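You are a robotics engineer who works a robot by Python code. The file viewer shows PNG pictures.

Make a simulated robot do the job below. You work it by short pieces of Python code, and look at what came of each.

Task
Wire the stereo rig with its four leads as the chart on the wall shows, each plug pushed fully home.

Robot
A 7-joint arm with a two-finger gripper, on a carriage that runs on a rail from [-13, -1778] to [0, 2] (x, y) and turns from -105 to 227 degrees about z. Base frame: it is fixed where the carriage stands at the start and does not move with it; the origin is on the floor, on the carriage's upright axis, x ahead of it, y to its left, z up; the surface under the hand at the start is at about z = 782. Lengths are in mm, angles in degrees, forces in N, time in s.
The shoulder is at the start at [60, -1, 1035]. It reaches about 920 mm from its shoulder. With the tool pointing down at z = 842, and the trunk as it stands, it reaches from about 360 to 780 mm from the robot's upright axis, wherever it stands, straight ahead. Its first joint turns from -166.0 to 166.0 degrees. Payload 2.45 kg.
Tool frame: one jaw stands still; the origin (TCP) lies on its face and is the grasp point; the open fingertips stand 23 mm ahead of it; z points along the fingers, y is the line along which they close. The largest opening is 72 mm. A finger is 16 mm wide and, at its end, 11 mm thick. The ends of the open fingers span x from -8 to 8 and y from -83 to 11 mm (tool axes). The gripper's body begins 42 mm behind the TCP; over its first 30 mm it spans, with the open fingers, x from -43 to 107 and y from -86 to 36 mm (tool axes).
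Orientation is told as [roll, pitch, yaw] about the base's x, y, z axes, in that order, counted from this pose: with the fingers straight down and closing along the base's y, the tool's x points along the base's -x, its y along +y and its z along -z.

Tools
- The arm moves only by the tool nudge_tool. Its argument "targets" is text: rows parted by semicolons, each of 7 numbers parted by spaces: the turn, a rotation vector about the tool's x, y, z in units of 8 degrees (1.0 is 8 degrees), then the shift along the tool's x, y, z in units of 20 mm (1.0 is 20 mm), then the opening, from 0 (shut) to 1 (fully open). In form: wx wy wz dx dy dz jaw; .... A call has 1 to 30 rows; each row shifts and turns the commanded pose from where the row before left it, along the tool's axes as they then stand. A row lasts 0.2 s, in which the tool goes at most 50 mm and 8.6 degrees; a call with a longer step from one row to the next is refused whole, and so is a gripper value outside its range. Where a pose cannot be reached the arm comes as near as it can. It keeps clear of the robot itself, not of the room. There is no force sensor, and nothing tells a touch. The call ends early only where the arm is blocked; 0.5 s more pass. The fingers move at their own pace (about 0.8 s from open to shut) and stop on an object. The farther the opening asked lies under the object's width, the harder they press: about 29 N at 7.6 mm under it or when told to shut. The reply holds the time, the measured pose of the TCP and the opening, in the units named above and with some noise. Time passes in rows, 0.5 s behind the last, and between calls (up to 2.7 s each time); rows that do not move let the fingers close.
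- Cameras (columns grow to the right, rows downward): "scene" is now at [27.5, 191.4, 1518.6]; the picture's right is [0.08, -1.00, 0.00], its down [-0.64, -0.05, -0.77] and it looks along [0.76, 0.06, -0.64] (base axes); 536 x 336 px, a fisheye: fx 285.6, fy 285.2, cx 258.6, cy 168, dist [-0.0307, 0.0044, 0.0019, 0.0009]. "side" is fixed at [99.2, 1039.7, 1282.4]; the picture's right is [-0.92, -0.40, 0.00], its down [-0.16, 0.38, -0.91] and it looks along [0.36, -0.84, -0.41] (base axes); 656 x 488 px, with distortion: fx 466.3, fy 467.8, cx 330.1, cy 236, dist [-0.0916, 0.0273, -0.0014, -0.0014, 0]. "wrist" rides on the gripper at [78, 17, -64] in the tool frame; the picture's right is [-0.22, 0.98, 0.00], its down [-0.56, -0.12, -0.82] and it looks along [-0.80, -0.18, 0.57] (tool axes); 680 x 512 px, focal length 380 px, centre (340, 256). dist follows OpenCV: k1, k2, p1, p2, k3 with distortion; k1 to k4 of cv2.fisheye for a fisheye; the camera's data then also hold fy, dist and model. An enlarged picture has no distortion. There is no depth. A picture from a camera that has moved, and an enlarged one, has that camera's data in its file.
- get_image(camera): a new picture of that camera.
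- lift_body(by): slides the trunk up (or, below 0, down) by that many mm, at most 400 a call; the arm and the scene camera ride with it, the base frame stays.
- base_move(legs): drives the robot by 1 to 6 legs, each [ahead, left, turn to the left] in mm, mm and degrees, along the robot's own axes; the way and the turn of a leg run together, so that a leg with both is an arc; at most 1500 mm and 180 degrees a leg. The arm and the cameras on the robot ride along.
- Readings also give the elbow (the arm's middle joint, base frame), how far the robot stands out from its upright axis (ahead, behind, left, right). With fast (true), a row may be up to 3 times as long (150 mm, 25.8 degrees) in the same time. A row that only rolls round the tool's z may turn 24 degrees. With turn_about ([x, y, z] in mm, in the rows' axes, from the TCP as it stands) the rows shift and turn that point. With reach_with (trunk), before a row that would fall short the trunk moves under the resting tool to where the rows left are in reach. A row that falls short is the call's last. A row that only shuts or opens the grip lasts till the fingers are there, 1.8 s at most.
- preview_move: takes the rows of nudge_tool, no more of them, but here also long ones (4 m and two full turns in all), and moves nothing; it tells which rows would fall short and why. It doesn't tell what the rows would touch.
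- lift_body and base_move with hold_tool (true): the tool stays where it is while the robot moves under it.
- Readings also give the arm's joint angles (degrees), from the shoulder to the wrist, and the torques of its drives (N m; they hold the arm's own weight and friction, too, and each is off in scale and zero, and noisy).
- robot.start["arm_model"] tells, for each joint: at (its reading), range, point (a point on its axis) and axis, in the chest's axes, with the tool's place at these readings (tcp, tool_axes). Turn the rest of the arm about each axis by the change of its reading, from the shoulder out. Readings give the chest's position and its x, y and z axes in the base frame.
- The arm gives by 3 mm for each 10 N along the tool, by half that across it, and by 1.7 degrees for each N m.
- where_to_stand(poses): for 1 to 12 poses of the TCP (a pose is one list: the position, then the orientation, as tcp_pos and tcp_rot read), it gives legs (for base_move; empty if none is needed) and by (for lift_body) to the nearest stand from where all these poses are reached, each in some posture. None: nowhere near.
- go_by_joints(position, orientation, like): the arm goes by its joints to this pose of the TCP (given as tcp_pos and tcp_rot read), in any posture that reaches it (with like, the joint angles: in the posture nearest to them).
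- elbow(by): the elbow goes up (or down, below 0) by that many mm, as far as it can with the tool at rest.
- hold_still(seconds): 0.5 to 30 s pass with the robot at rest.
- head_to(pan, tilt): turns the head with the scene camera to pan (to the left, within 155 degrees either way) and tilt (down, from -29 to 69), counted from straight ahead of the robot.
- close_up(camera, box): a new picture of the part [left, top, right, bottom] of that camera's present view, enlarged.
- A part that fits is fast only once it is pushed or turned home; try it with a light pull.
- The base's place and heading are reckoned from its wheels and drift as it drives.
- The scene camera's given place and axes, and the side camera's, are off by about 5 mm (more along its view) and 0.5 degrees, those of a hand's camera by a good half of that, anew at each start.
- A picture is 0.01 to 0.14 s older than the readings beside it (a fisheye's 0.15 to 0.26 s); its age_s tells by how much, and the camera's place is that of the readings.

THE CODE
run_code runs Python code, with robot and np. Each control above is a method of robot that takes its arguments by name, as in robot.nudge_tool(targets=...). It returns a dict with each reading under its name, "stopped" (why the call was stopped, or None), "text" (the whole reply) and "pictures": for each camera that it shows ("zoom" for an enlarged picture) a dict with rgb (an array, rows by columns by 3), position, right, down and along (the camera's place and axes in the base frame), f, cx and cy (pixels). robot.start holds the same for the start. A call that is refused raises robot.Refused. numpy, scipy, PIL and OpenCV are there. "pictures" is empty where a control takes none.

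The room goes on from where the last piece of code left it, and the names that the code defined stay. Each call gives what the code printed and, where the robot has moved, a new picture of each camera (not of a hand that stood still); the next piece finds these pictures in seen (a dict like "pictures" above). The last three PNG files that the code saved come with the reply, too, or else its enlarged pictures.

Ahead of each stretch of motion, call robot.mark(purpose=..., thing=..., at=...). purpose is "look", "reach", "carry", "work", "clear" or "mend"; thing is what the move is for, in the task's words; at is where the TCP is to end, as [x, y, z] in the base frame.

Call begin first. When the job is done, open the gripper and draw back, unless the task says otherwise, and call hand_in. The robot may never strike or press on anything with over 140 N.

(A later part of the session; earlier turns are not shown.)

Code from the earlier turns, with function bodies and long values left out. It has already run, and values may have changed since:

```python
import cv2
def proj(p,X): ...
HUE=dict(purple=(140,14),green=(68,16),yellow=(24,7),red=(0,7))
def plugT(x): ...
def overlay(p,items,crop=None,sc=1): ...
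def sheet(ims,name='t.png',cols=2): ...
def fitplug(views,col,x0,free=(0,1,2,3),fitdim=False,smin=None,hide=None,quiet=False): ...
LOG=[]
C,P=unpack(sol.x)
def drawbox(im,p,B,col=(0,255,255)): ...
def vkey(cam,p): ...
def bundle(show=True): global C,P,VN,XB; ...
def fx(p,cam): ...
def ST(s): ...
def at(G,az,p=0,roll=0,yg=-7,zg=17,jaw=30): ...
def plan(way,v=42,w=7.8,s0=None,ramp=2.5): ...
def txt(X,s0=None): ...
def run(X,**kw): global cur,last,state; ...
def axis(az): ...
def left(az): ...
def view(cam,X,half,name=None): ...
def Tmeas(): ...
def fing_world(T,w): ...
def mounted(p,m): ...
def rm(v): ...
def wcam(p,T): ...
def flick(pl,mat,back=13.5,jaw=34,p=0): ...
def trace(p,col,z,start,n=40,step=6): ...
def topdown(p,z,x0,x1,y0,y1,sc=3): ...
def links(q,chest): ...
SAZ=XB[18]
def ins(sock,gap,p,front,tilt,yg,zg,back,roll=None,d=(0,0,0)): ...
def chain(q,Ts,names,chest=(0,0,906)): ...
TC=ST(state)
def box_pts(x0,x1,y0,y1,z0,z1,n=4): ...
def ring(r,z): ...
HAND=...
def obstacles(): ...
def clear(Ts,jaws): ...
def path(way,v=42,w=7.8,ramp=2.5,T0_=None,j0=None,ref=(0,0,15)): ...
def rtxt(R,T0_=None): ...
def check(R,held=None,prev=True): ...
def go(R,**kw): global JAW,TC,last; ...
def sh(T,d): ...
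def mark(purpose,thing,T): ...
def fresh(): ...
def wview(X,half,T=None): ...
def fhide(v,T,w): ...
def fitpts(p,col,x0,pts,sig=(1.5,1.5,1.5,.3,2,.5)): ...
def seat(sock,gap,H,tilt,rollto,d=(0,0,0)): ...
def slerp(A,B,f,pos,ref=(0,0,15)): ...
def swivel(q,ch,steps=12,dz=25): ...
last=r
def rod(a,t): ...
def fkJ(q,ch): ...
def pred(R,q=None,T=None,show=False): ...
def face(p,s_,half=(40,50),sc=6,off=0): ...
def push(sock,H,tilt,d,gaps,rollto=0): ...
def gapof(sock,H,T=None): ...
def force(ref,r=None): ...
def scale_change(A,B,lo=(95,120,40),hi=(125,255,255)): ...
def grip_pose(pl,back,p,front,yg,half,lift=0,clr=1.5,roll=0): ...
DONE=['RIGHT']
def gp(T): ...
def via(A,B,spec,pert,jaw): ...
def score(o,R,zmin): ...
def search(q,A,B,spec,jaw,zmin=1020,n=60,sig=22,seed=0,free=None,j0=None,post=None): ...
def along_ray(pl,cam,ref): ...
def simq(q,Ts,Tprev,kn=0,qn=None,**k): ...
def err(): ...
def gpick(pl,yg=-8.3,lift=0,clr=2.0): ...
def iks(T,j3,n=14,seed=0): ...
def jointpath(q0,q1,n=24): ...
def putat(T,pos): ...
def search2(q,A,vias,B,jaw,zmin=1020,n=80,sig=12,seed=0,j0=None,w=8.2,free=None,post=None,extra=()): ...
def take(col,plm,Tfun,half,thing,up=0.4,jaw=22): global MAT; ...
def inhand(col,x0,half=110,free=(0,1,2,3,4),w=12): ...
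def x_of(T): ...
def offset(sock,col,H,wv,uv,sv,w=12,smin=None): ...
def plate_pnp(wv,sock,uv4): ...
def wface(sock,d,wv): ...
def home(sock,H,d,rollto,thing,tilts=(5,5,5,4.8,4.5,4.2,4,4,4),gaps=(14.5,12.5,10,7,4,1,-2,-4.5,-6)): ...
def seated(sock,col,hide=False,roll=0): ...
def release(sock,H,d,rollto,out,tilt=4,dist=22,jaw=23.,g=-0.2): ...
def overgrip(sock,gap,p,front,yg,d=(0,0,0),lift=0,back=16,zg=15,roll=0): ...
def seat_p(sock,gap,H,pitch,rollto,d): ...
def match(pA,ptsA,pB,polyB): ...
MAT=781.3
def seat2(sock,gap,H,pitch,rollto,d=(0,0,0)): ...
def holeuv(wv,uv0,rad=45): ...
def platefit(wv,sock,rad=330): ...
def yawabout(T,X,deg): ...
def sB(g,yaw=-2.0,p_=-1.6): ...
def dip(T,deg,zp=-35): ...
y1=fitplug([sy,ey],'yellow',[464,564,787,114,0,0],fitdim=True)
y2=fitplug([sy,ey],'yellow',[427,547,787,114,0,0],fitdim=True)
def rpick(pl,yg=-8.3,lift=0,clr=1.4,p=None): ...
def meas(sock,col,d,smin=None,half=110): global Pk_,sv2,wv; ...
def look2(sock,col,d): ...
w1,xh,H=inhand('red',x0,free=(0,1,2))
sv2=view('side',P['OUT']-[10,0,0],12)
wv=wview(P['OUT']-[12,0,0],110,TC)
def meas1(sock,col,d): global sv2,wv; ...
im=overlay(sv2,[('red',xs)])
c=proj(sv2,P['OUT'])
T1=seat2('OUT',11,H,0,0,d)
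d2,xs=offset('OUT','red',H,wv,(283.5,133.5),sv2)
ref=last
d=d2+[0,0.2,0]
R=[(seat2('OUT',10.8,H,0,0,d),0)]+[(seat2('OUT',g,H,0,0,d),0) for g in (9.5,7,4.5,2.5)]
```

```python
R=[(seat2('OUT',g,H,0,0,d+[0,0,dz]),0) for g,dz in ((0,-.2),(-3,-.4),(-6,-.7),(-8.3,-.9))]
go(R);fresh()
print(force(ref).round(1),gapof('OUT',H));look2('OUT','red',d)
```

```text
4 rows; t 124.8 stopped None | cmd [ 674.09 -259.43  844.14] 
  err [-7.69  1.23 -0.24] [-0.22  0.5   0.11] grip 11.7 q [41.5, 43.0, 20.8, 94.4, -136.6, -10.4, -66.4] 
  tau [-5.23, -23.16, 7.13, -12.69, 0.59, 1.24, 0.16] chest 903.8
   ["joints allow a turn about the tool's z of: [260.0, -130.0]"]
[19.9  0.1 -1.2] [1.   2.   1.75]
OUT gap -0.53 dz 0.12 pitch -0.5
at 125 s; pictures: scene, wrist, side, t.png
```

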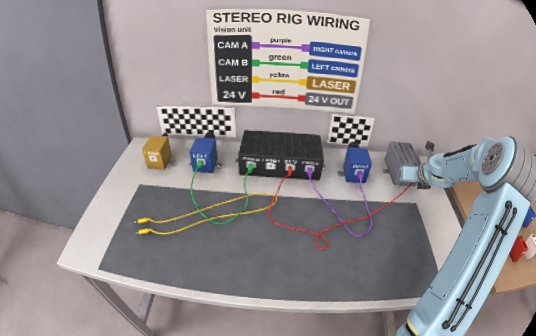

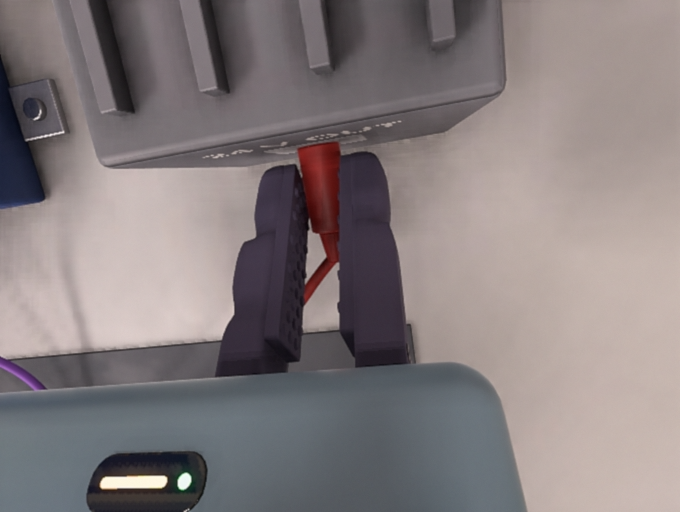

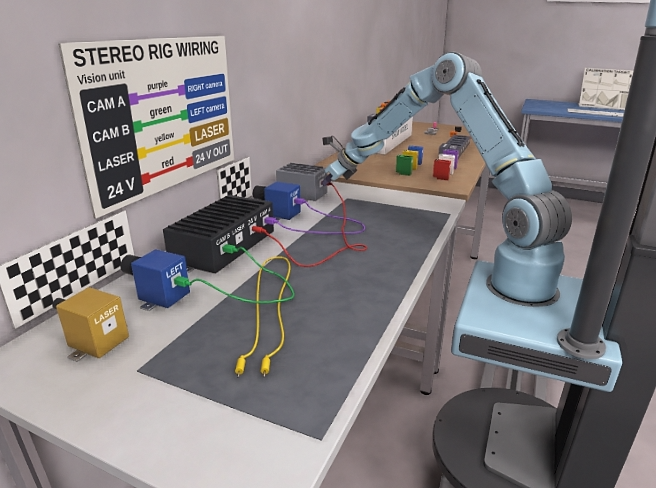

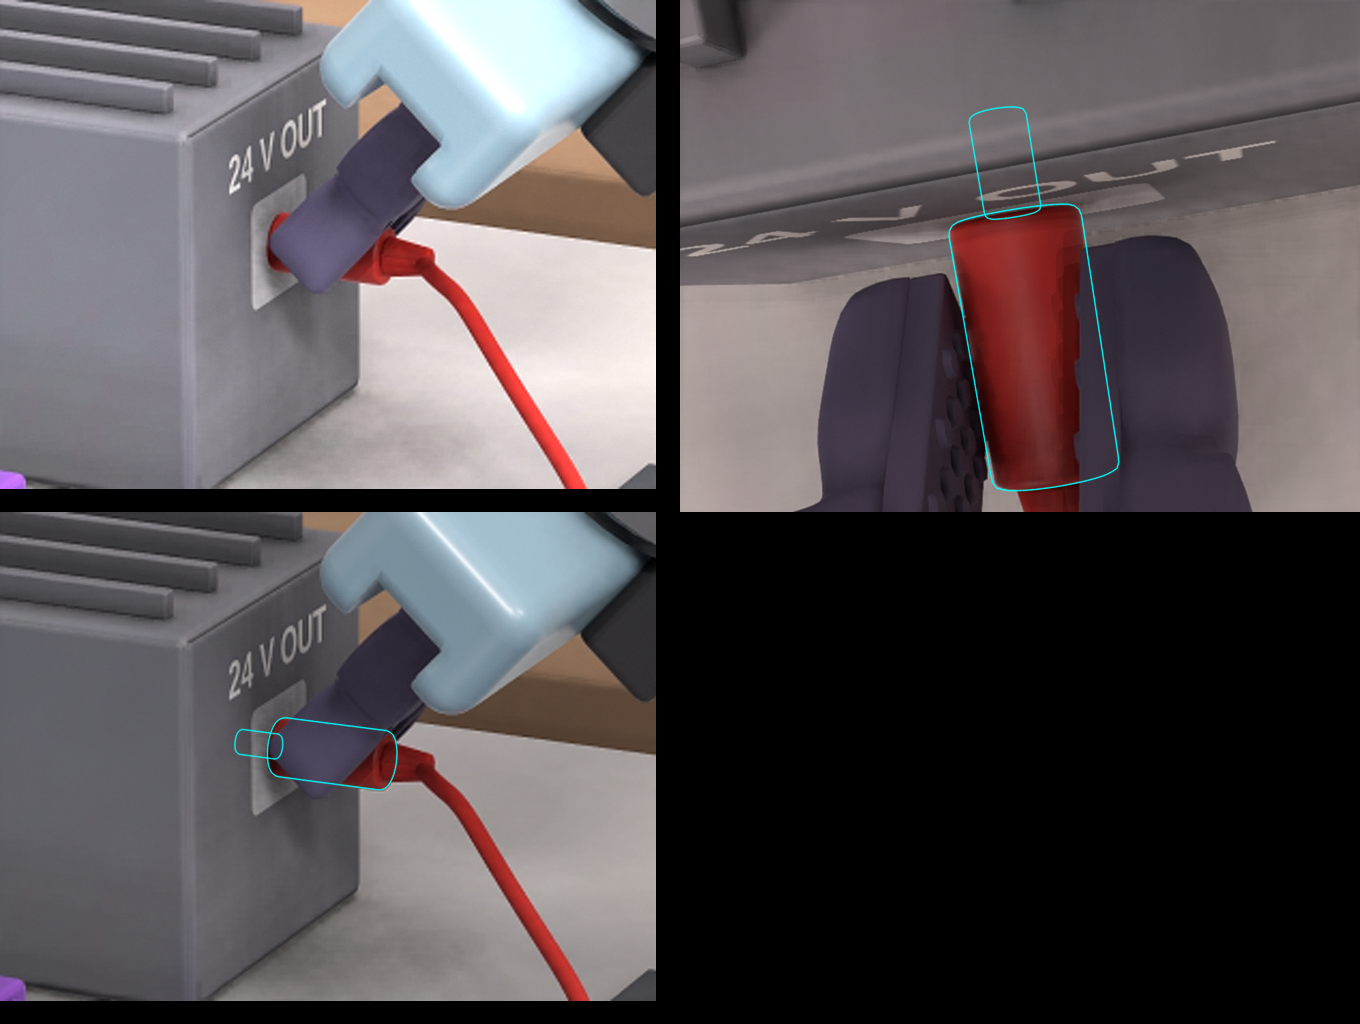

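```python
R=[(seat2('OUT',g,H,0,0,d+[0,0,dz]),0) for g,dz in ((-5,-.6),(-1,-.2),(2.0,0))]
go(R);fresh()
print(force(ref).round(1),gapof('OUT',H));a=seated('OUT','red',hide=True)
ims=[a]
Y=[]
for y in(y1,y2):
    va=view('side',y[:3]-10*axis(115),30);vb=view('scene',y[:3]-10*axis(115),22)
    Y.append(fitplug([va,vb],'yellow',y,free=(0,1,2,3)));ims+=[overlay(va,[('yellow',Y[-1])])]
ims+=[view('scene',[560,380,790],85)['rgb']]
sheet(ims)
```

```text
3 rows; t 125.8 stopped None | cmd [ 663.79 -259.34  845.04] 
  err [ 2.31  1.44 -1.44] [-0.   -0.2  -0.19] grip 11.7 q [42.7, 43.0, 22.5, 95.3, -136.4, -8.7, -67.6] 
  tau [-0.81, -23.73, 4.44, -4.95, -0.06, -0.75, 0.1] chest 904.3
   ["joints allow a turn about the tool's z of: [260.0, -130.0]"]
[-7.2  4.6  3.1] [1.08 2.22 1.79]
OUT gap -0.57 dz 0.06 pitch 0.1
yellow [463.62 565.46 786.95 114.96   0.     0.  ]  med res 0.13
yellow [427.04 548.13 786.97 114.71   0.     0.  ]  med res 0.15
at 126 s; pictures: scene, wrist, side, t.png
```

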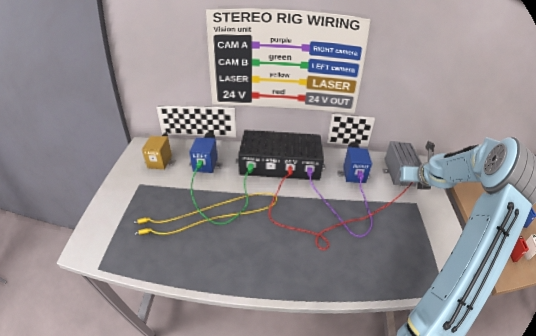

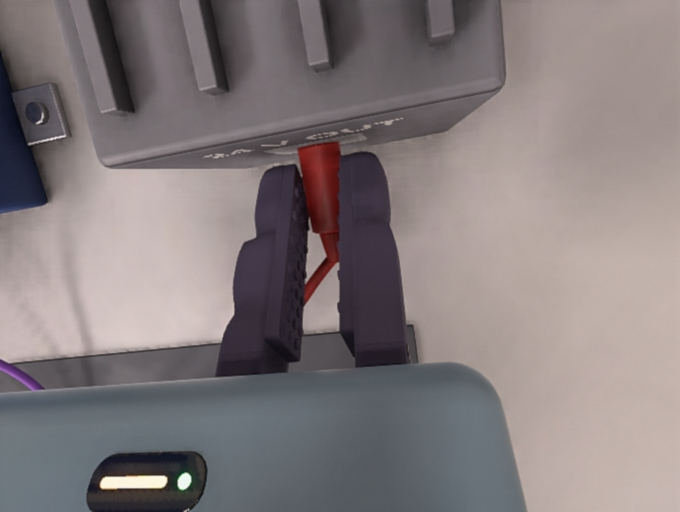

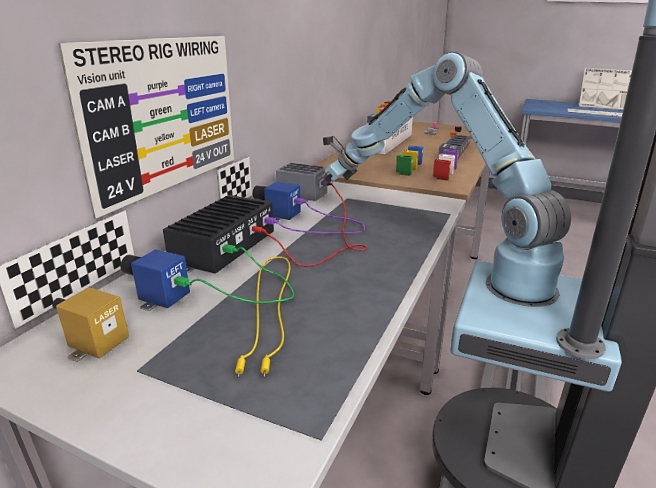

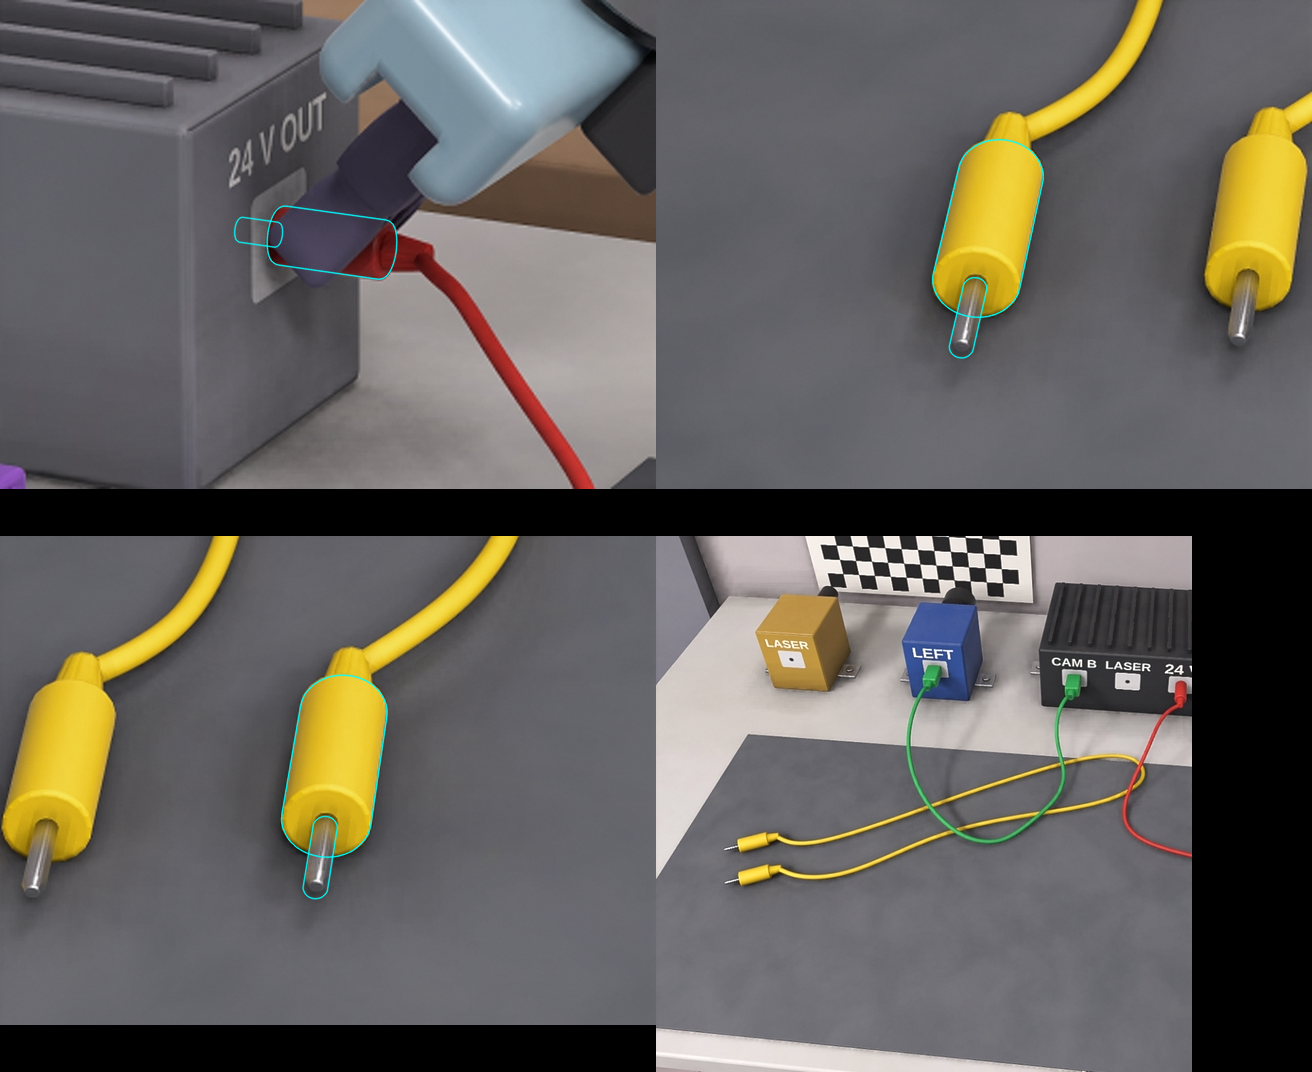

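```python
DONE.append('OUT');y1,y2=Y
Tn=seat2('OUT',-1.0,H,0,0,d+[0,0,-.3]);Ts=sh(Tn,-3*left(SAZ))
rel=[(Tn,0),(Tn,22.),(Ts,22.)]
def plan_pick(p):
    plm=y1.copy();plm[:3]+=[-1,-2,1];Th=rpick(plm,-9,lift=26,p=p)
    way=[(sh(Ts,[-14,0,22]),22.),(slerp(Ts,Th,0.06,[615,-215,895]),22.),(slerp(Ts,Th,0.45,[560,140,930]),22.),(slerp(Ts,Th,0.93,[497,480,880]),22.),(Th,22.)]
    return Th,path(way,T0_=Ts,j0=22.,v=45),plm
for p in(35,43,50):
    Th,R2,plm=plan_pick(p);print('p',p,len(R2));o=pred(rel+R2)
    Tg=rpick(plm,-6,0,p=p);Hh=np.linalg.inv(Tg)@plugT(np.r_[plm[:2],MAT+6.5,plm[3],0,0])
    for roll in(0,20,35):
        Tp=seat2('LASER',23,Hh,0,roll,(-2,0,3))
        way2=[(slerp(Tg,Tp,0.03,gp(Tg)+[5,-4,35]),0),(slerp(Tg,Tp,0.5,[550,545,885]),0),(slerp(Tg,Tp,0.95,[630,580,855]),0),(Tp,0)]
        R3=path(way2,T0_=Tg,j0=0,v=42);print('  roll',roll,len(R3),end=' ')
        o3=pred([(Tg,0)]+R3+[(seat2('LASER',g,Hh,0,roll,(-2,0,3)),0) for g in(10,0,-9)],q=o[-1,:7],T=Th)
```

```text
p 35 23
pred q [ -28.   59.   35.   66. -161.  -56.  -58.] elbow [ 371.  188. 1089.] min elbow z 1089.0 max err 0.0 limit margin [113.  59. 105.  29.   3. 108.  98.]
  roll 0 18 pred q [ -53.   78.  -37.   15. -149.  -77.   71.] elbow [322. 307. 961.] min elbow z 961.0 max err 70.3 limit margin [104.  40. 110.  13.   0.  86.  94.]
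  roll 20 18 pred q [ -50.   78.  -34.   15. -144.  -59.   69.] elbow [338. 294. 955.] min elbow z 955.0 max err 46.7 limit margin [104.  40. 110.  13.   2. 104. 103.]
  roll 35 19 pred q [ -51.   74.  -32.   31. -133.  -37.   53.] elbow [326. 297. 987.] min elbow z 987.0 max err 0.0 limit margin [108.  44. 111.  29.   2. 110. 112.]
p 43 23
pred q [ -23.   60.   40.   69. -157.  -51.  -66.] elbow [ 388.  166. 1080.] min elbow z 1080.0 max err 0.0 limit margin [111.  58.  99.  29.   7. 113.  96.]
  roll 0 18 pred q [ -53.   79.  -30.   13. -164.  -72.   76.] elbow [319. 312. 947.] min elbow z 947.0 max err 44.7 limit margin [95. 39. 97. 11.  0. 91. 95.]
  roll 20 18 pred q [ -53.   81.  -55.   15. -132.  -55.   72.] elbow [330. 303. 944.] min elbow z 929.0 max err 6.3 limit margin [ 96.  35.  91.   5.   7. 104.  95.]
  roll 35 19 pred q [ -60.   76.  -56.   39. -112.  -32.   47.] elbow [288. 330. 979.] min elbow z 979.0 max err 0.0 limit margin [ 98.  42.  91.  37.   7. 115. 103.]
p 50 23
pred q [ -19.   63.   45.   71. -153.  -48.  -74.] elbow [ 403.  148. 1067.] min elbow z 1067.0 max err 0.0 limit margin [110.  55.  93.  28.  11. 116.  94.]
  roll 0 18 pred q [ -57.   83.  -67.   13. -135.  -68.   75.] elbow [313. 318. 936.] min elbow z 935.0 max err 32.3 limit margin [88. 34. 76.  7. 11. 92. 94.]
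  roll 20 18 pred q [ -47.   77.   14.   21.  -70.   51. -111.] elbow [331. 299. 958.] min elbow z 958.0 max err 0.0 limit margin [116.  41. 102.  19.  11. 113.  61.]
  roll 35 19 pred q [ -33.   75.   50.   43. -118.   47.  -77.] elbow [379. 240. 985.] min elbow z 985.0 max err 0.0 limit margin [131.  43.  92.  41.  11. 114.  95.]
at 126 s; pictures: none, as the robot has not moved
```

```python
p=48;Th,R2,plm=plan_pick(p);check(rel+R2);o=pred(rel+R2,show=True)
Tg=rpick(plm,-6,0,p=p);Hh=np.linalg.inv(Tg)@plugT(np.r_[plm[:2],MAT+6.5,plm[3],0,0]);print(Hh.round(1));clear([Tg],[22])
for roll in(35,45):
    Tp=seat2('LASER',23,Hh,0,roll,(-2,0,3))
    way2=[(slerp(Tg,Tp,0.03,gp(Tg)+[5,-4,35]),0),(slerp(Tg,Tp,0.5,[550,545,885]),0),(slerp(Tg,Tp,0.95,[630,580,855]),0),(Tp,0)]
    R3=path(way2,T0_=Tg,j0=0,v=42);print('  roll',roll,len(R3))
    ins=[(seat2('LASER',g,Hh,0,roll,(-2,0,3)),0) for g in(10,0,-9)]
    o3=pred([(Tg,0)]+R3+ins,q=o[-1,:7],T=Th,show=True);clear([T for T,_ in R3+ins[:2]],[12]*30)
```

```text
26 rows
near: {'fing-OUT': (4.3, 1), 'fing-plugOUT': (0.0, 0)}
every row is in reach
[[  42.   43.   22.   95. -136.  -10.  -67.  295. -194. 1175.    0.]
 [  42.   43.   22.   95. -136.  -10.  -67.  295. -194. 1175.    0.]
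 [  42.   43.   22.   94. -136.  -10.  -67.  295. -195. 1175.    0.]
 [  43.   42.   22.   95. -136.  -11.  -67.  290. -192. 1181.    0.]
 [  44.   39.   22.   97. -136.  -12.  -66.  273. -186. 1198.    0.]
 [  49.   34.   28.  104. -135.  -13.  -69.  242. -180. 1222.    0.]
 [  52.   31.   34.  109. -134.  -14.  -72.  221. -173. 1236.    0.]
 [  54.   29.   38.  112. -134.  -14.  -74.  211. -165. 1245.    0.]
 [  54.   27.   42.  115. -133.  -15.  -76.  206. -156. 1251.    0.]
 [  53.   27.   46.  117. -133.  -15.  -77.  206. -147. 1255.    0.]
 [  51.   26.   48.  118. -133.  -16.  -77.  209. -138. 1258.    0.]
 [  48.   26.   50.  118. -133.  -16.  -77.  215. -128. 1259.    0.]
 [  44.   26.   52.  118. -134.  -17.  -77.  223. -118. 1259.    0.]
 [  40.   26.   52.  118. -135.  -17.  -77.  234. -106. 1257.    0.]
 [  35.   27.   52.  117. -136.  -18.  -76.  247.  -94. 1254.    0.]
 [  30.   29.   52.  115. -137.  -19.  -76.  263.  -81. 1248.    0.]
 [  24.   31.   51.  113. -139.  -21.  -75.  282.  -65. 1240.    0.]
 [  18.   34.   50.  109. -141.  -24.  -75.  303.  -47. 1228.    0.]
 [  12.   37.   49.  105. -144.  -28.  -74.  324.  -25. 1214.    0.]
 [   5.   40.   48.  100. -146.  -32.  -73.  344.    1. 1196.    0.]
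 [  -1.   44.   47.   94. -148.  -37.  -72.  362.   31. 1176.    0.]
 [  -7.   49.   46.   87. -150.  -42.  -71.  377.   64. 1152.    0.]
 [ -12.   53.   45.   80. -151.  -46.  -70.  387.   99. 1127.    0.]
 [ -17.   58.   44.   74. -153.  -48.  -71.  395.  131. 1096.    0.]
 [ -20.   61.   43.   71. -154.  -49.  -71.  398.  148. 1077.    0.]
 [ -20.   62.   43.   71. -154.  -49.  -72.  399.  153. 1071.    0.]]
pred q [ -20.   62.   43.   71. -154.  -49.  -72.] elbow [ 399.  153. 1071.] min elbow z 1071.0 max err 0.0 limit margin [110.  56.  95.  29.  10. 115.  95.]
[[ 0.7 -0.   0.7  7.2]
 [-0.  -1.   0.  -6. ]
 [ 0.7 -0.  -0.7 32.2]
 [ 0.   0.   0.   1. ]]
near: {'motor-table': (18.9, 0), 'fing-table': (1.4, 0)}
  roll 35 19
[[ -20.   64.   43.   72. -155.  -46.  -74.  405.  154. 1058.    0.]
 [ -20.   63.   43.   72. -154.  -46.  -74.  403.  152. 1064.    0.]
 [ -19.   61.   44.   73. -153.  -46.  -72.  399.  144. 1079.    0.]
 [ -18.   58.   44.   75. -151.  -41.  -70.  395.  135. 1094.    0.]
 [ -17.   57.   44.   78. -149.  -35.  -68.  391.  128. 1104.    0.]
 [ -16.   55.   44.   80. -148.  -28.  -67.  389.  122. 1112.    0.]
 [ -16.   54.   44.   82. -146.  -22.  -66.  386.  118. 1119.    0.]
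 [ -15.   54.   45.   84. -144.  -15.  -65.  384.  116. 1123.    0.]
 [ -15.   53.   45.   85. -143.   -9.  -64.  383.  115. 1126.    0.]
 [ -15.   53.   46.   86. -141.   -2.  -63.  383.  114. 1126.    0.]
 [ -15.   54.   48.   86. -140.    5.  -62.  385.  114. 1122.    0.]
 [ -15.   55.   48.   86. -139.   11.  -61.  386.  119. 1118.    0.]
 [ -17.   55.   48.   85. -138.   17.  -59.  385.  128. 1115.    0.]
 [ -19.   56.   47.   83. -136.   23.  -58.  381.  142. 1111.    0.]
 [ -22.   56.   45.   81. -132.   28.  -57.  377.  158. 1107.    0.]
 [ -25.   57.   43.   77. -128.   33.  -57.  372.  176. 1099.    0.]
 [ -28.   60.   41.   71. -122.   38.  -59.  368.  196. 1085.    0.]
 [ -32.   63.   40.   63. -117.   42.  -63.  367.  218. 1061.    0.]
 [ -33.   67.   40.   56. -114.   43.  -66.  369.  233. 1034.    0.]
 [ -34.   69.   40.   53. -113.   44.  -67.  369.  237. 1025.    0.]
 [ -34.   70.   40.   49. -110.   43.  -71.  371.  240. 1014.    0.]
 [ -34.   72.   41.   45. -108.   43.  -75.  372.  242. 1004.    0.]
 [ -34.   73.   42.   42. -106.   43.  -79.  373.  245.  995.    0.]]
pred q [ -34.   73.   42.   42. -106.   43.  -79.] elbow [373. 245. 995.] min elbow z 995.0 max err 0.0 limit margin [130.  45.  99.  40.   9. 118.  93.]
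near: {'fing-table': (9.3, 0), 'fing-LASER': (8.2, 20)}
  roll 45 19
[[ -20.   64.   43.   72. -155.  -46.  -74.  405.  154. 1058.    0.]
 [ -20.   63.   43.   72. -154.  -46.  -74.  403.  152. 1064.    0.]
 [ -19.   61.   44.   73. -153.  -46.  -72.  399.  144. 1078.    0.]
 [ -17.   59.   45.   75. -151.  -41.  -70.  397.  133. 1090.    0.]
 [ -16.   58.   46.   78. -148.  -35.  -69.  397.  124. 1098.    0.]
 [ -14.   57.   47.   80. -146.  -29.  -68.  397.  116. 1103.    0.]
 [ -13.   57.   48.   82. -144.  -22.  -68.  397.  109. 1106.    0.]
 [ -12.   57.   50.   84. -142.  -16.  -68.  399.  103. 1107.    0.]
 [ -11.   57.   52.   85. -141.   -8.  -69.  402.   97. 1105.    0.]
 [ -10.   58.   55.   86. -140.   -1.  -69.  406.   92. 1099.    0.]
 [  -9.   60.   58.   87. -140.    7.  -69.  413.   88. 1089.    0.]
 [  -9.   62.   61.   87. -142.   16.  -68.  419.   88. 1077.    0.]
 [  -9.   64.   63.   86. -144.   23.  -66.  422.   94. 1067.    0.]
 [ -11.   65.   64.   85. -146.   31.  -63.  423.  104. 1058.    0.]
 [ -13.   66.   64.   83. -146.   37.  -60.  422.  117. 1052.    0.]
 [ -15.   67.   64.   80. -146.   42.  -58.  419.  134. 1044.    0.]
 [ -18.   69.   63.   75. -144.   47.  -57.  414.  154. 1035.    0.]
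 [ -22.   71.   62.   67. -142.   50.  -56.  409.  177. 1017.    0.]
 [ -24.   74.   62.   61. -140.   50.  -57.  407.  193.  997.    0.]
 [ -25.   75.   61.   59. -140.   50.  -58.  406.  198.  990.    0.]
 [ -25.   76.   62.   55. -137.   48.  -60.  405.  202.  983.    0.]
 [ -26.   77.   62.   52. -136.   47.  -63.  405.  205.  977.    0.]
 [ -26.   78.   63.   49. -134.   45.  -65.  404.  209.  972.    0.]]
pred q [ -26.   78.   63.   49. -134.   45.  -65.] elbow [404. 209. 972.] min elbow z 972.0 max err 0.0 limit margin [138.  40.  83.  47.   9. 114.  98.]
near: {'fing-table': (9.4, 0), 'fing-LASER': (8.2, 20)}
at 126 s; pictures: scene, wrist, side
```

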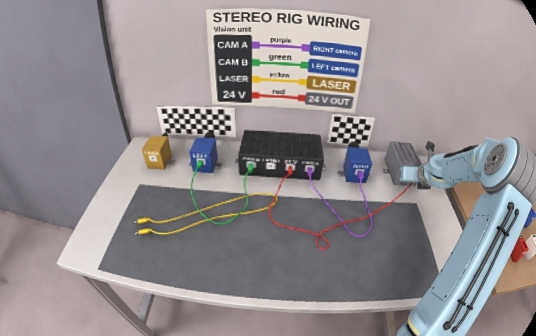

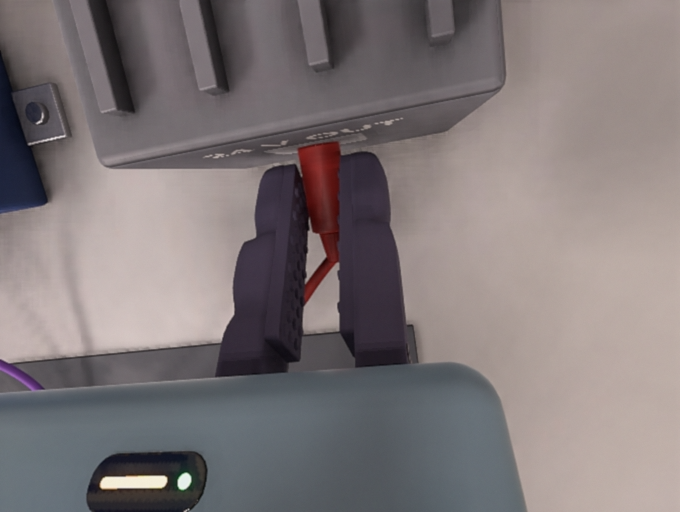

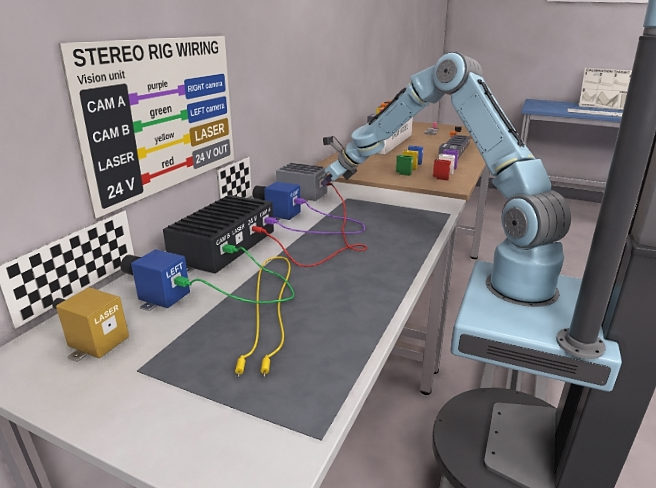

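```python
def carve(col,lo,hi,views,step=2):
    g=np.stack(np.meshgrid(*[np.arange(a,b,step) for a,b in zip(lo,hi)],indexing='ij'),-1).reshape(-1,3).astype(float)
    for v in views:
        h=cv2.cvtColor(v['rgb'],cv2.COLOR_RGB2HSV).astype(float);h0,dh=HUE[col]
        m=(np.abs((h[...,0]-h0+90)%180-90)<dh)&(h[...,1]>95)&(h[...,2]>45)
        uv=np.round(proj(v,g)).astype(int);ok=(uv[:,0]>=0)&(uv[:,0]<m.shape[1])&(uv[:,1]>=0)&(uv[:,1]<m.shape[0])
        g=g[ok];uv=uv[ok];g=g[m[uv[:,1],uv[:,0]]]
    return g
va=view('side',[580,350,800],85);vb=view('scene',[580,350,800],50)
GC=carve('green',(460,230,782),(700,500,860),[va,vb])
for x in range(470,670,15):
    for nm,s in(('L',GC[:,1]>360),('B',GC[:,1]<=360)):
        q=GC[s&(np.abs(GC[:,0]-x)<3)]
        if len(q): print(nm,np.median(q,0),end='   ')
    print()
print({k:(v.min(0),v.max(0)) for k,v in HAND.items()})
def boxd(T,X):
    Xt=(X-T[:3,3])@T[:3,:3];return {k:round(float(np.linalg.norm(np.maximum(0,np.maximum(v.min(0)-Xt,Xt-v.max(0))),axis=1).min()),1) for k,v in HAND.items()}
for p in(40,44,48):
    for y in(y1,y2): print(p,boxd(rpick(y,-8.3,0,p=p),GC))
sheet([va['rgb'],vb['rgb']])
```

```text
L [484. 382. 858.]   B [486. 340. 796.]   
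L [500. 370. 796.]   B [500. 314. 784.]   
L [514. 388. 800.]   B [515. 296. 784.]   
L [530. 402. 804.]   B [530. 284. 786.]   
L [544. 412. 810.]   B [545. 274. 788.]   
L [560. 420. 816.]   B [560. 268. 788.]   
L [574. 425. 822.]   B [576. 266. 790.]   
L [590. 428. 828.]   B [590. 268. 794.]   
L [606. 428. 834.]   B [604. 274. 808.]   
L [620. 428. 838.]   B [620. 278. 824.]   
L [634. 427. 840.]   B [636. 276. 836.]   
L [650. 424. 837.]   B [650. 269. 836.]   
L [666. 428. 828.]   B [666. 270. 830.]   
{'body': (array([-23., -86., -80.]), array([ 23.,  36., -42.])), 'motor': (array([-43., -20., -85.]), array([-20.,  25., -42.])), 'cam': (array([ 67.12,   1.59, -91.52]), array([111.27,  37.4 , -52.53])), 'flange': (array([ -42.,  -42., -150.]), array([ 42.,  42., -80.])), 'wrist': (array([ -48. ,  -48. , -229.6]), array([  48. ,   48. , -133.6]))}
40 {'body': 78.6, 'motor': 61.8, 'cam': 167.1, 'flange': 44.5, 'wrist': 36.2}
40 {'body': 78.5, 'motor': 61.8, 'cam': 154.8, 'flange': 37.0, 'wrist': 31.0}
44 {'body': 74.7, 'motor': 55.8, 'cam': 158.7, 'flange': 35.6, 'wrist': 27.2}
44 {'body': 74.5, 'motor': 60.1, 'cam': 145.7, 'flange': 25.8, 'wrist': 19.8}
48 {'body': 70.1, 'motor': 50.7, 'cam': 150.3, 'flange': 28.4, 'wrist': 20.2}
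48 {'body': 71.5, 'motor': 54.4, 'cam': 136.5, 'flange': 14.4, 'wrist': 8.4}
at 126 s; pictures: t.png
```

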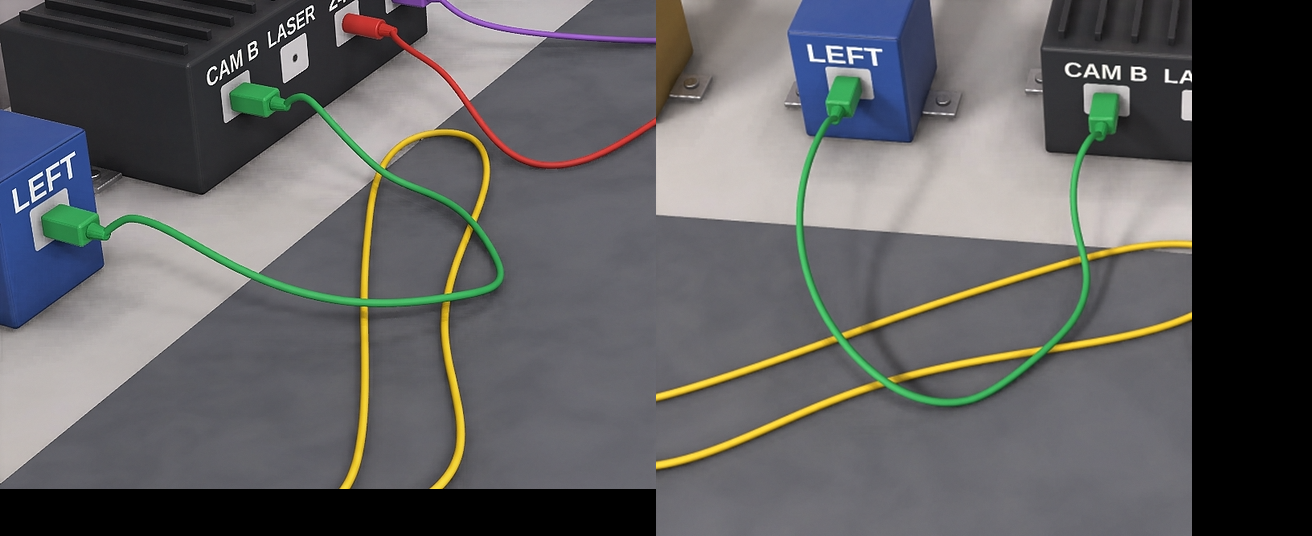

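```python
PR=48;Th,R2,plm=plan_pick(48)
mark('clear','red lead, second plug',R2[1][0]);go(rel)
mark('reach','yellow lead, first plug',Th);go(R2);fresh()
Tm=Tmeas();wr=wview(plm[:3]-8*axis(plm[3]),110,Tm)
yw=fitplug([wr],'yellow',np.r_[plm[:4],0,0],free=(0,1,2,3),hide=[fhide(wr,Tm,22)])
sheet([overlay(wr,[('yellow',yw)]),seated('OUT','red')])
```

```text
3 rows; t 127.2 stopped None | cmd [ 666.76 -262.36  844.74] 
  err [ 2.24  1.26 -0.64] [0.   0.1  0.11] grip 21.6 q [42.5, 43.3, 22.0, 94.4, -136.3, -10.0, -67.3] 
  tau [0.08, -22.42, 3.67, -7.08, 0.12, 0.06, 0.1] chest 904.4
   ["joints allow a turn about the tool's z of: [260.0, -130.0]"]
23 rows; t 132.1 stopped None | cmd [482.91 541.2  830.04] 
  err [ 1.19  3.6  -2.04] [ 0.18 -0.14 -0.08] grip 21.6 q [-25.3, 58.6, 32.3, 70.7, -139.0, -51.2, -79.8] 
  tau [1.03, -26.53, 4.89, -6.82, 0.54, 0.07, 0.14] chest 904.4
   ["joints allow a turn about the tool's z of: [260.0, -100.0]"]
yellow [463.54 564.4  789.33 115.1    0.     0.  ]  med res 0.03
OUT gap 20.22 dz -1.42 pitch 11.1
at 132 s; pictures: scene, wrist, side, t.png
```

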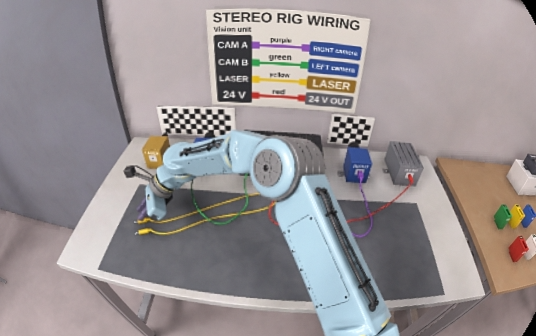

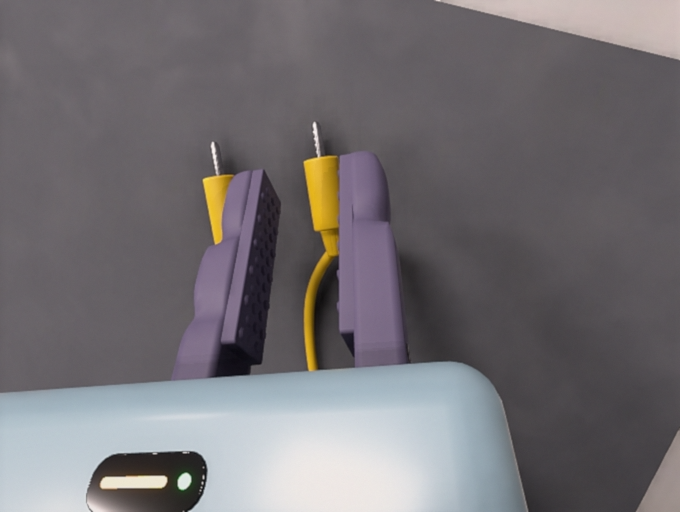

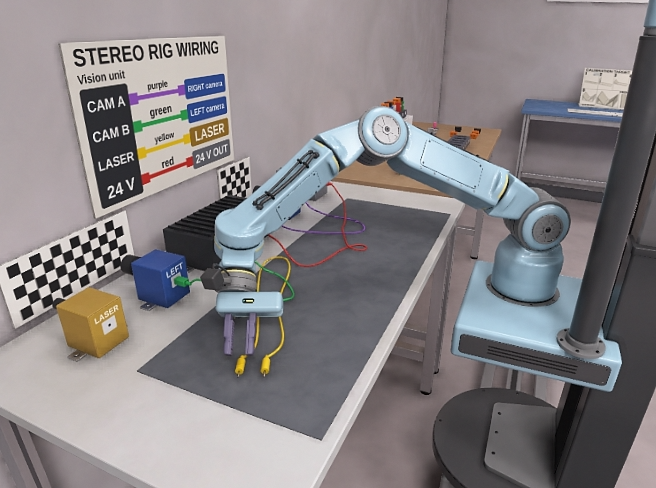

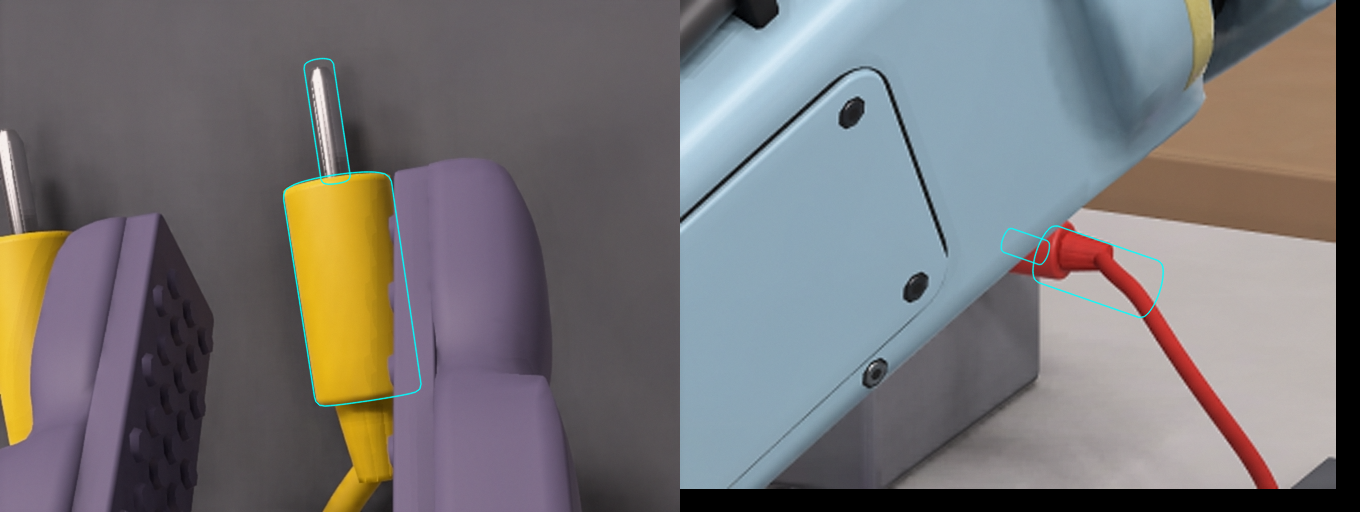

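```python
yw_=yw.copy();yw_[:3]+=err()-[1.2,3,-1.4]
take('yellow',yw_,lambda pl,l:rpick(pl,-8.3 if l==0 else -9,lift=l),6.5,'yellow lead, first plug',up=-0.6)
Tm=Tmeas();x0=yw.copy();x0[3]=np.degrees(np.arctan2(Tm[1,0],Tm[0,0]))
w1,xh,H=inhand('yellow',x0,free=(0,1,2));print(H.round(2))
sv=view('side',yw[:3],40)
sheet([overlay(w1,[('yellow',xh)]),sv['rgb']])
```

```text
5 rows; t 133.8 stopped None | cmd [482.05 538.89 806.36] 
  err [ 1.95  3.51 -1.16] [ 0.15 -0.08 -0.25] grip 11.8 q [-25.0, 60.4, 32.2, 71.5, -138.9, -49.2, -82.6] 
  tau [0.61, -25.79, 5.05, -6.86, 0.45, 0.05, 0.16] chest 904.4
   ["joints allow a turn about the tool's z of: [260.0, -100.0]"]
yellow [466.94 566.07 788.44 115.     0.     0.  ]  med res 0.04
[[ 0.67  0.    0.74  6.67]
 [-0.   -1.    0.   -5.57]
 [ 0.74 -0.   -0.67 32.5 ]
 [ 0.    0.    0.    1.  ]]
at 134 s; pictures: scene, wrist, side, t.png
```

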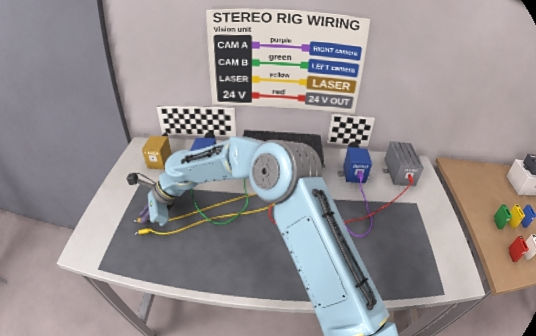

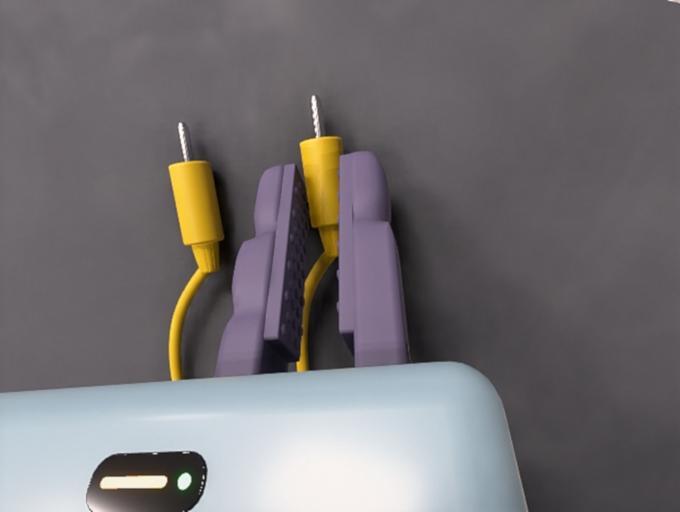

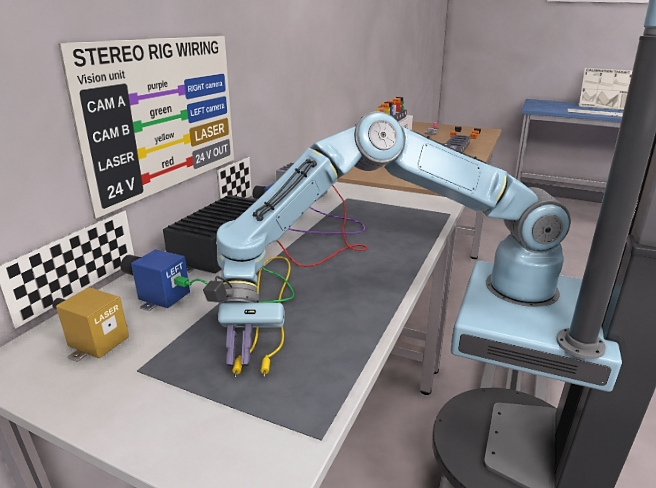

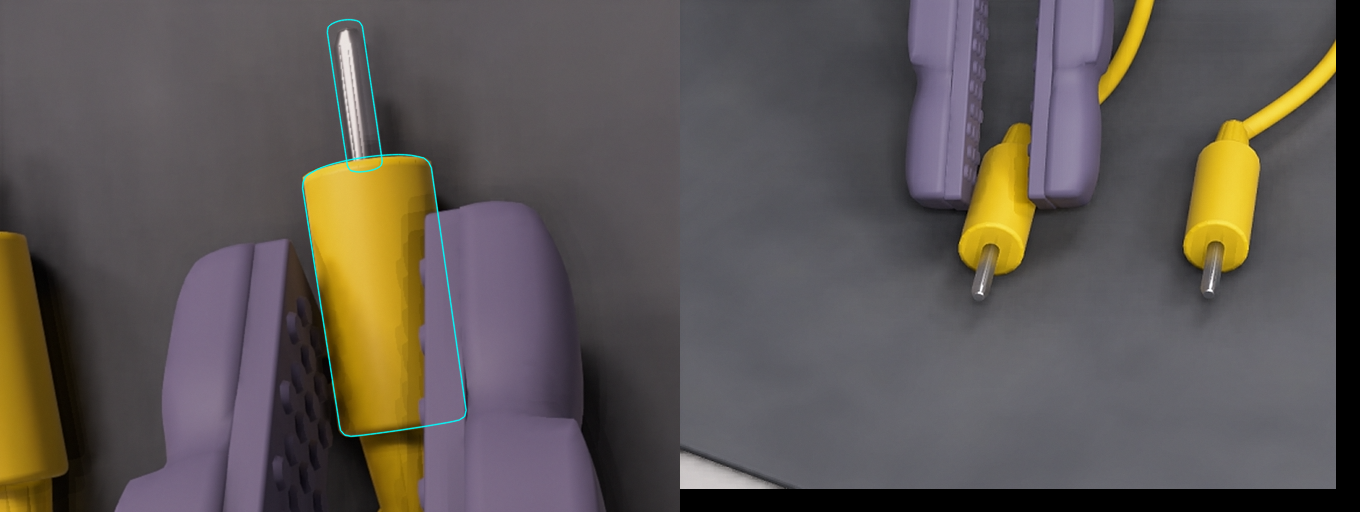

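```python
Tg=TC.copy()
for roll in(35,42):
    Tp=seat2('LASER',23,H,0,roll,(-2,-1,3))
    way2=[(slerp(Tg,Tp,0.03,gp(Tg)+[5,-4,35]),0),(slerp(Tg,Tp,0.5,[550,545,885]),0),(slerp(Tg,Tp,0.95,[630,580,855]),0),(Tp,0)]
    R3=path(way2,v=42);print('  roll',roll,len(R3))
    ins=[(seat2('LASER',g,H,0,roll,(-2,-1,3)),0) for g in(10,0,-9)]
    o3=pred(R3+ins,show=True);check(R3+ins,12)
    print(min(min(boxd(T,GC).values()) for T,_ in R3+ins))
```

```text
roll 35 19
[[ -25.   60.   32.   71. -139.  -50.  -82.  384.  173. 1081.    0.]
 [ -24.   57.   33.   72. -138.  -50.  -80.  379.  165. 1096.    0.]
 [ -23.   55.   33.   75. -135.  -45.  -78.  375.  156. 1111.    0.]
 [ -22.   53.   33.   77. -133.  -39.  -77.  372.  149. 1120.    0.]
 [ -21.   52.   34.   80. -130.  -33.  -77.  370.  143. 1128.    0.]
 [ -20.   51.   35.   82. -128.  -26.  -77.  368.  138. 1133.    0.]
 [ -19.   51.   37.   83. -125.  -19.  -78.  368.  133. 1136.    0.]
 [ -18.   51.   39.   85. -123.  -12.  -79.  370.  128. 1136.    0.]
 [ -16.   52.   44.   85. -121.   -3.  -81.  378.  120. 1130.    0.]
 [ -13.   55.   51.   86. -123.    7.  -83.  391.  110. 1115.    0.]
 [ -12.   58.   56.   86. -127.   16.  -81.  402.  107. 1099.    0.]
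 [ -13.   60.   58.   85. -131.   24.  -77.  406.  113. 1089.    0.]
 [ -15.   61.   59.   83. -133.   31.  -73.  405.  124. 1082.    0.]
 [ -17.   62.   58.   80. -133.   37.  -71.  402.  140. 1076.    0.]
 [ -20.   63.   57.   76. -132.   42.  -69.  398.  158. 1069.    0.]
 [ -24.   65.   55.   71. -130.   47.  -68.  393.  179. 1057.    0.]
 [ -27.   68.   54.   62. -127.   51.  -70.  388.  203. 1036.    0.]
 [ -30.   71.   54.   55. -125.   52.  -72.  385.  220. 1013.    0.]
 [ -30.   73.   53.   52. -124.   52.  -73.  384.  226. 1004.    0.]
 [ -31.   74.   54.   48. -122.   51.  -76.  384.  230.  995.    0.]
 [ -31.   75.   55.   45. -121.   50.  -80.  384.  234.  987.    0.]
 [ -32.   76.   55.   41. -119.   49.  -83.  382.  238.  979.    0.]]
pred q [ -32.   76.   55.   41. -119.   49.  -83.] elbow [382. 238. 979.] min elbow z 979.0 max err 0.0 limit margin [132.  42.  88.  39.  25. 112.  89.]
22 rows
near: {'fing-table': (11.6, 0), 'fing-LASER': (0.0, 21)}
every row is in reach
20.0
  roll 42 19
[[ -25.   60.   32.   71. -139.  -50.  -82.  384.  173. 1081.    0.]
 [ -24.   57.   33.   72. -137.  -50.  -80.  380.  165. 1096.    0.]
 [ -23.   55.   33.   75. -135.  -45.  -78.  377.  155. 1109.    0.]
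 [ -21.   54.   34.   77. -132.  -40.  -78.  376.  146. 1116.    0.]
 [ -20.   53.   36.   79. -129.  -33.  -78.  375.  139. 1122.    0.]
 [ -19.   53.   37.   81. -126.  -27.  -79.  376.  131. 1126.    0.]
 [ -17.   53.   40.   83. -123.  -20.  -80.  378.  124. 1127.    0.]
 [ -15.   54.   44.   85. -120.  -12.  -83.  384.  115. 1123.    0.]
 [ -12.   56.   51.   86. -119.   -2.  -87.  396.  103. 1111.    0.]
 [  -9.   61.   60.   86. -124.   10.  -89.  415.   88. 1085.    0.]
 [  -8.   65.   66.   86. -131.   21.  -86.  426.   85. 1063.    0.]
 [  -8.   67.   69.   86. -137.   29.  -81.  430.   90. 1049.    0.]
 [ -10.   69.   70.   84. -141.   36.  -76.  431.  101. 1040.    0.]
 [ -12.   70.   70.   82. -143.   42.  -72.  429.  116. 1033.    0.]
 [ -15.   71.   70.   78. -144.   48.  -69.  425.  134. 1027.    0.]
 [ -18.   72.   69.   73. -144.   52.  -67.  420.  154. 1018.    0.]
 [ -22.   74.   68.   66. -142.   56.  -66.  413.  179. 1002.    0.]
 [ -24.   77.   68.   59. -141.   55.  -67.  409.  196.  984.    0.]
 [ -25.   78.   68.   57. -141.   55.  -67.  407.  201.  977.    0.]
 [ -26.   79.   68.   53. -139.   53.  -70.  406.  205.  971.    0.]
 [ -26.   79.   69.   50. -137.   52.  -73.  405.  209.  966.    0.]
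 [ -27.   80.   69.   47. -136.   50.  -75.  403.  214.  960.    0.]]
pred q [ -27.   80.   69.   47. -136.   50.  -75.] elbow [403. 214. 960.] min elbow z 960.0 max err 0.0 limit margin [137.  38.  77.  45.  20. 108.  83.]
22 rows
near: {'fing-table': (11.7, 0), 'fing-LASER': (0.0, 21)}
every row is in reach
20.0
at 134 s; pictures: scene, wrist, side
```

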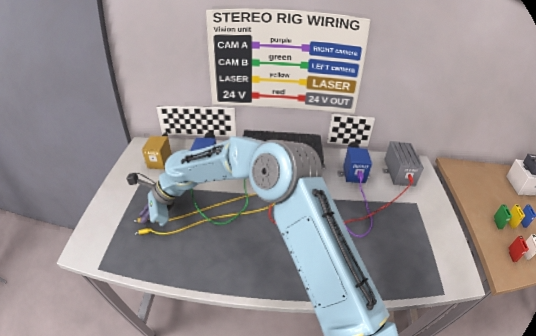

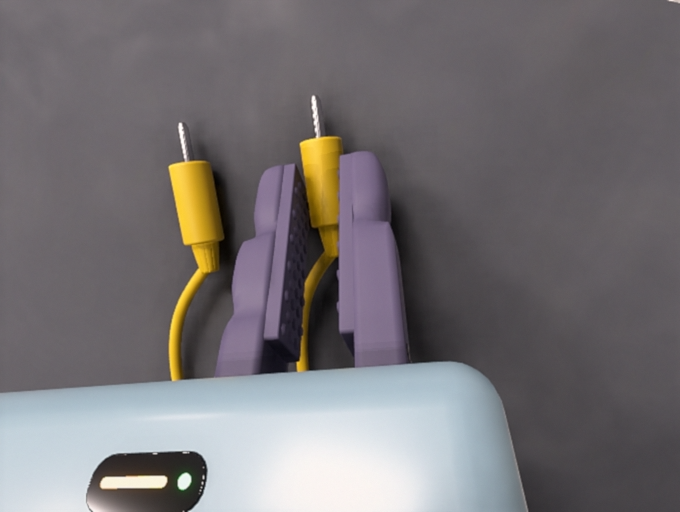

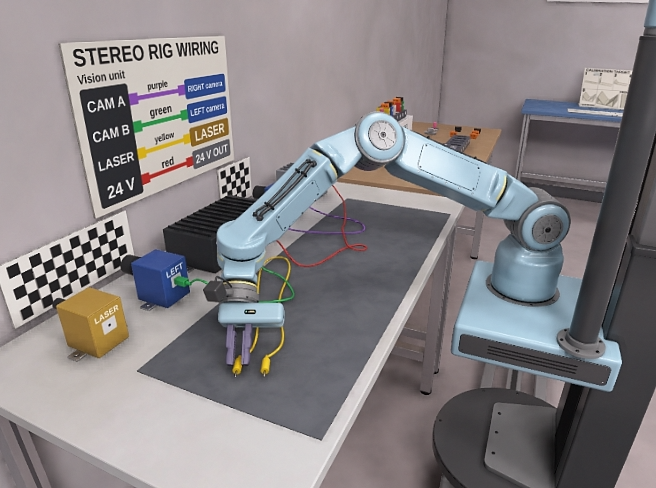

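```python
RO=35;d=np.array([-2,-1,3.]);Tp=seat2('LASER',23,H,0,RO,d)
way2=[(slerp(Tg,Tp,0.03,gp(Tg)+[5,-4,35]),0),(slerp(Tg,Tp,0.5,[550,545,885]),0),(slerp(Tg,Tp,0.95,[630,580,855]),0),(Tp,0)]
R3=path(way2,v=42);mark('carry','yellow lead, first plug',Tp);go(R3);fresh()
Tm=Tmeas();Q=Tm@H
sv2=view('side',P['LASER']-[14,0,0],22)
wv=wview(P['LASER']-[16,0,0],110,TC)
sheet([overlay(wv,[('yellow',TC@H)]),overlay(sv2,[('yellow',Q)]),view('scene',P['LASER']-[14,0,0],20)['rgb'],wface('LASER',d,wv)])
```

```text
19 rows; t 138.1 stopped None | cmd [646.66 582.55 840.09] 
  err [ 0.34  1.65 -1.99] [ 0.02 -0.17  0.09] grip 11.8 q [-29.8, 72.7, 54.5, 53.5, -126.1, 52.5, -72.2] 
  tau [0.3, -29.54, 5.91, -5.58, -0.85, -0.34, 0.13] chest 904.7
   ["joints allow a turn about the tool's z of: [270.0, -100.0]"]
at 138 s; pictures: scene, wrist, side, t.png
```

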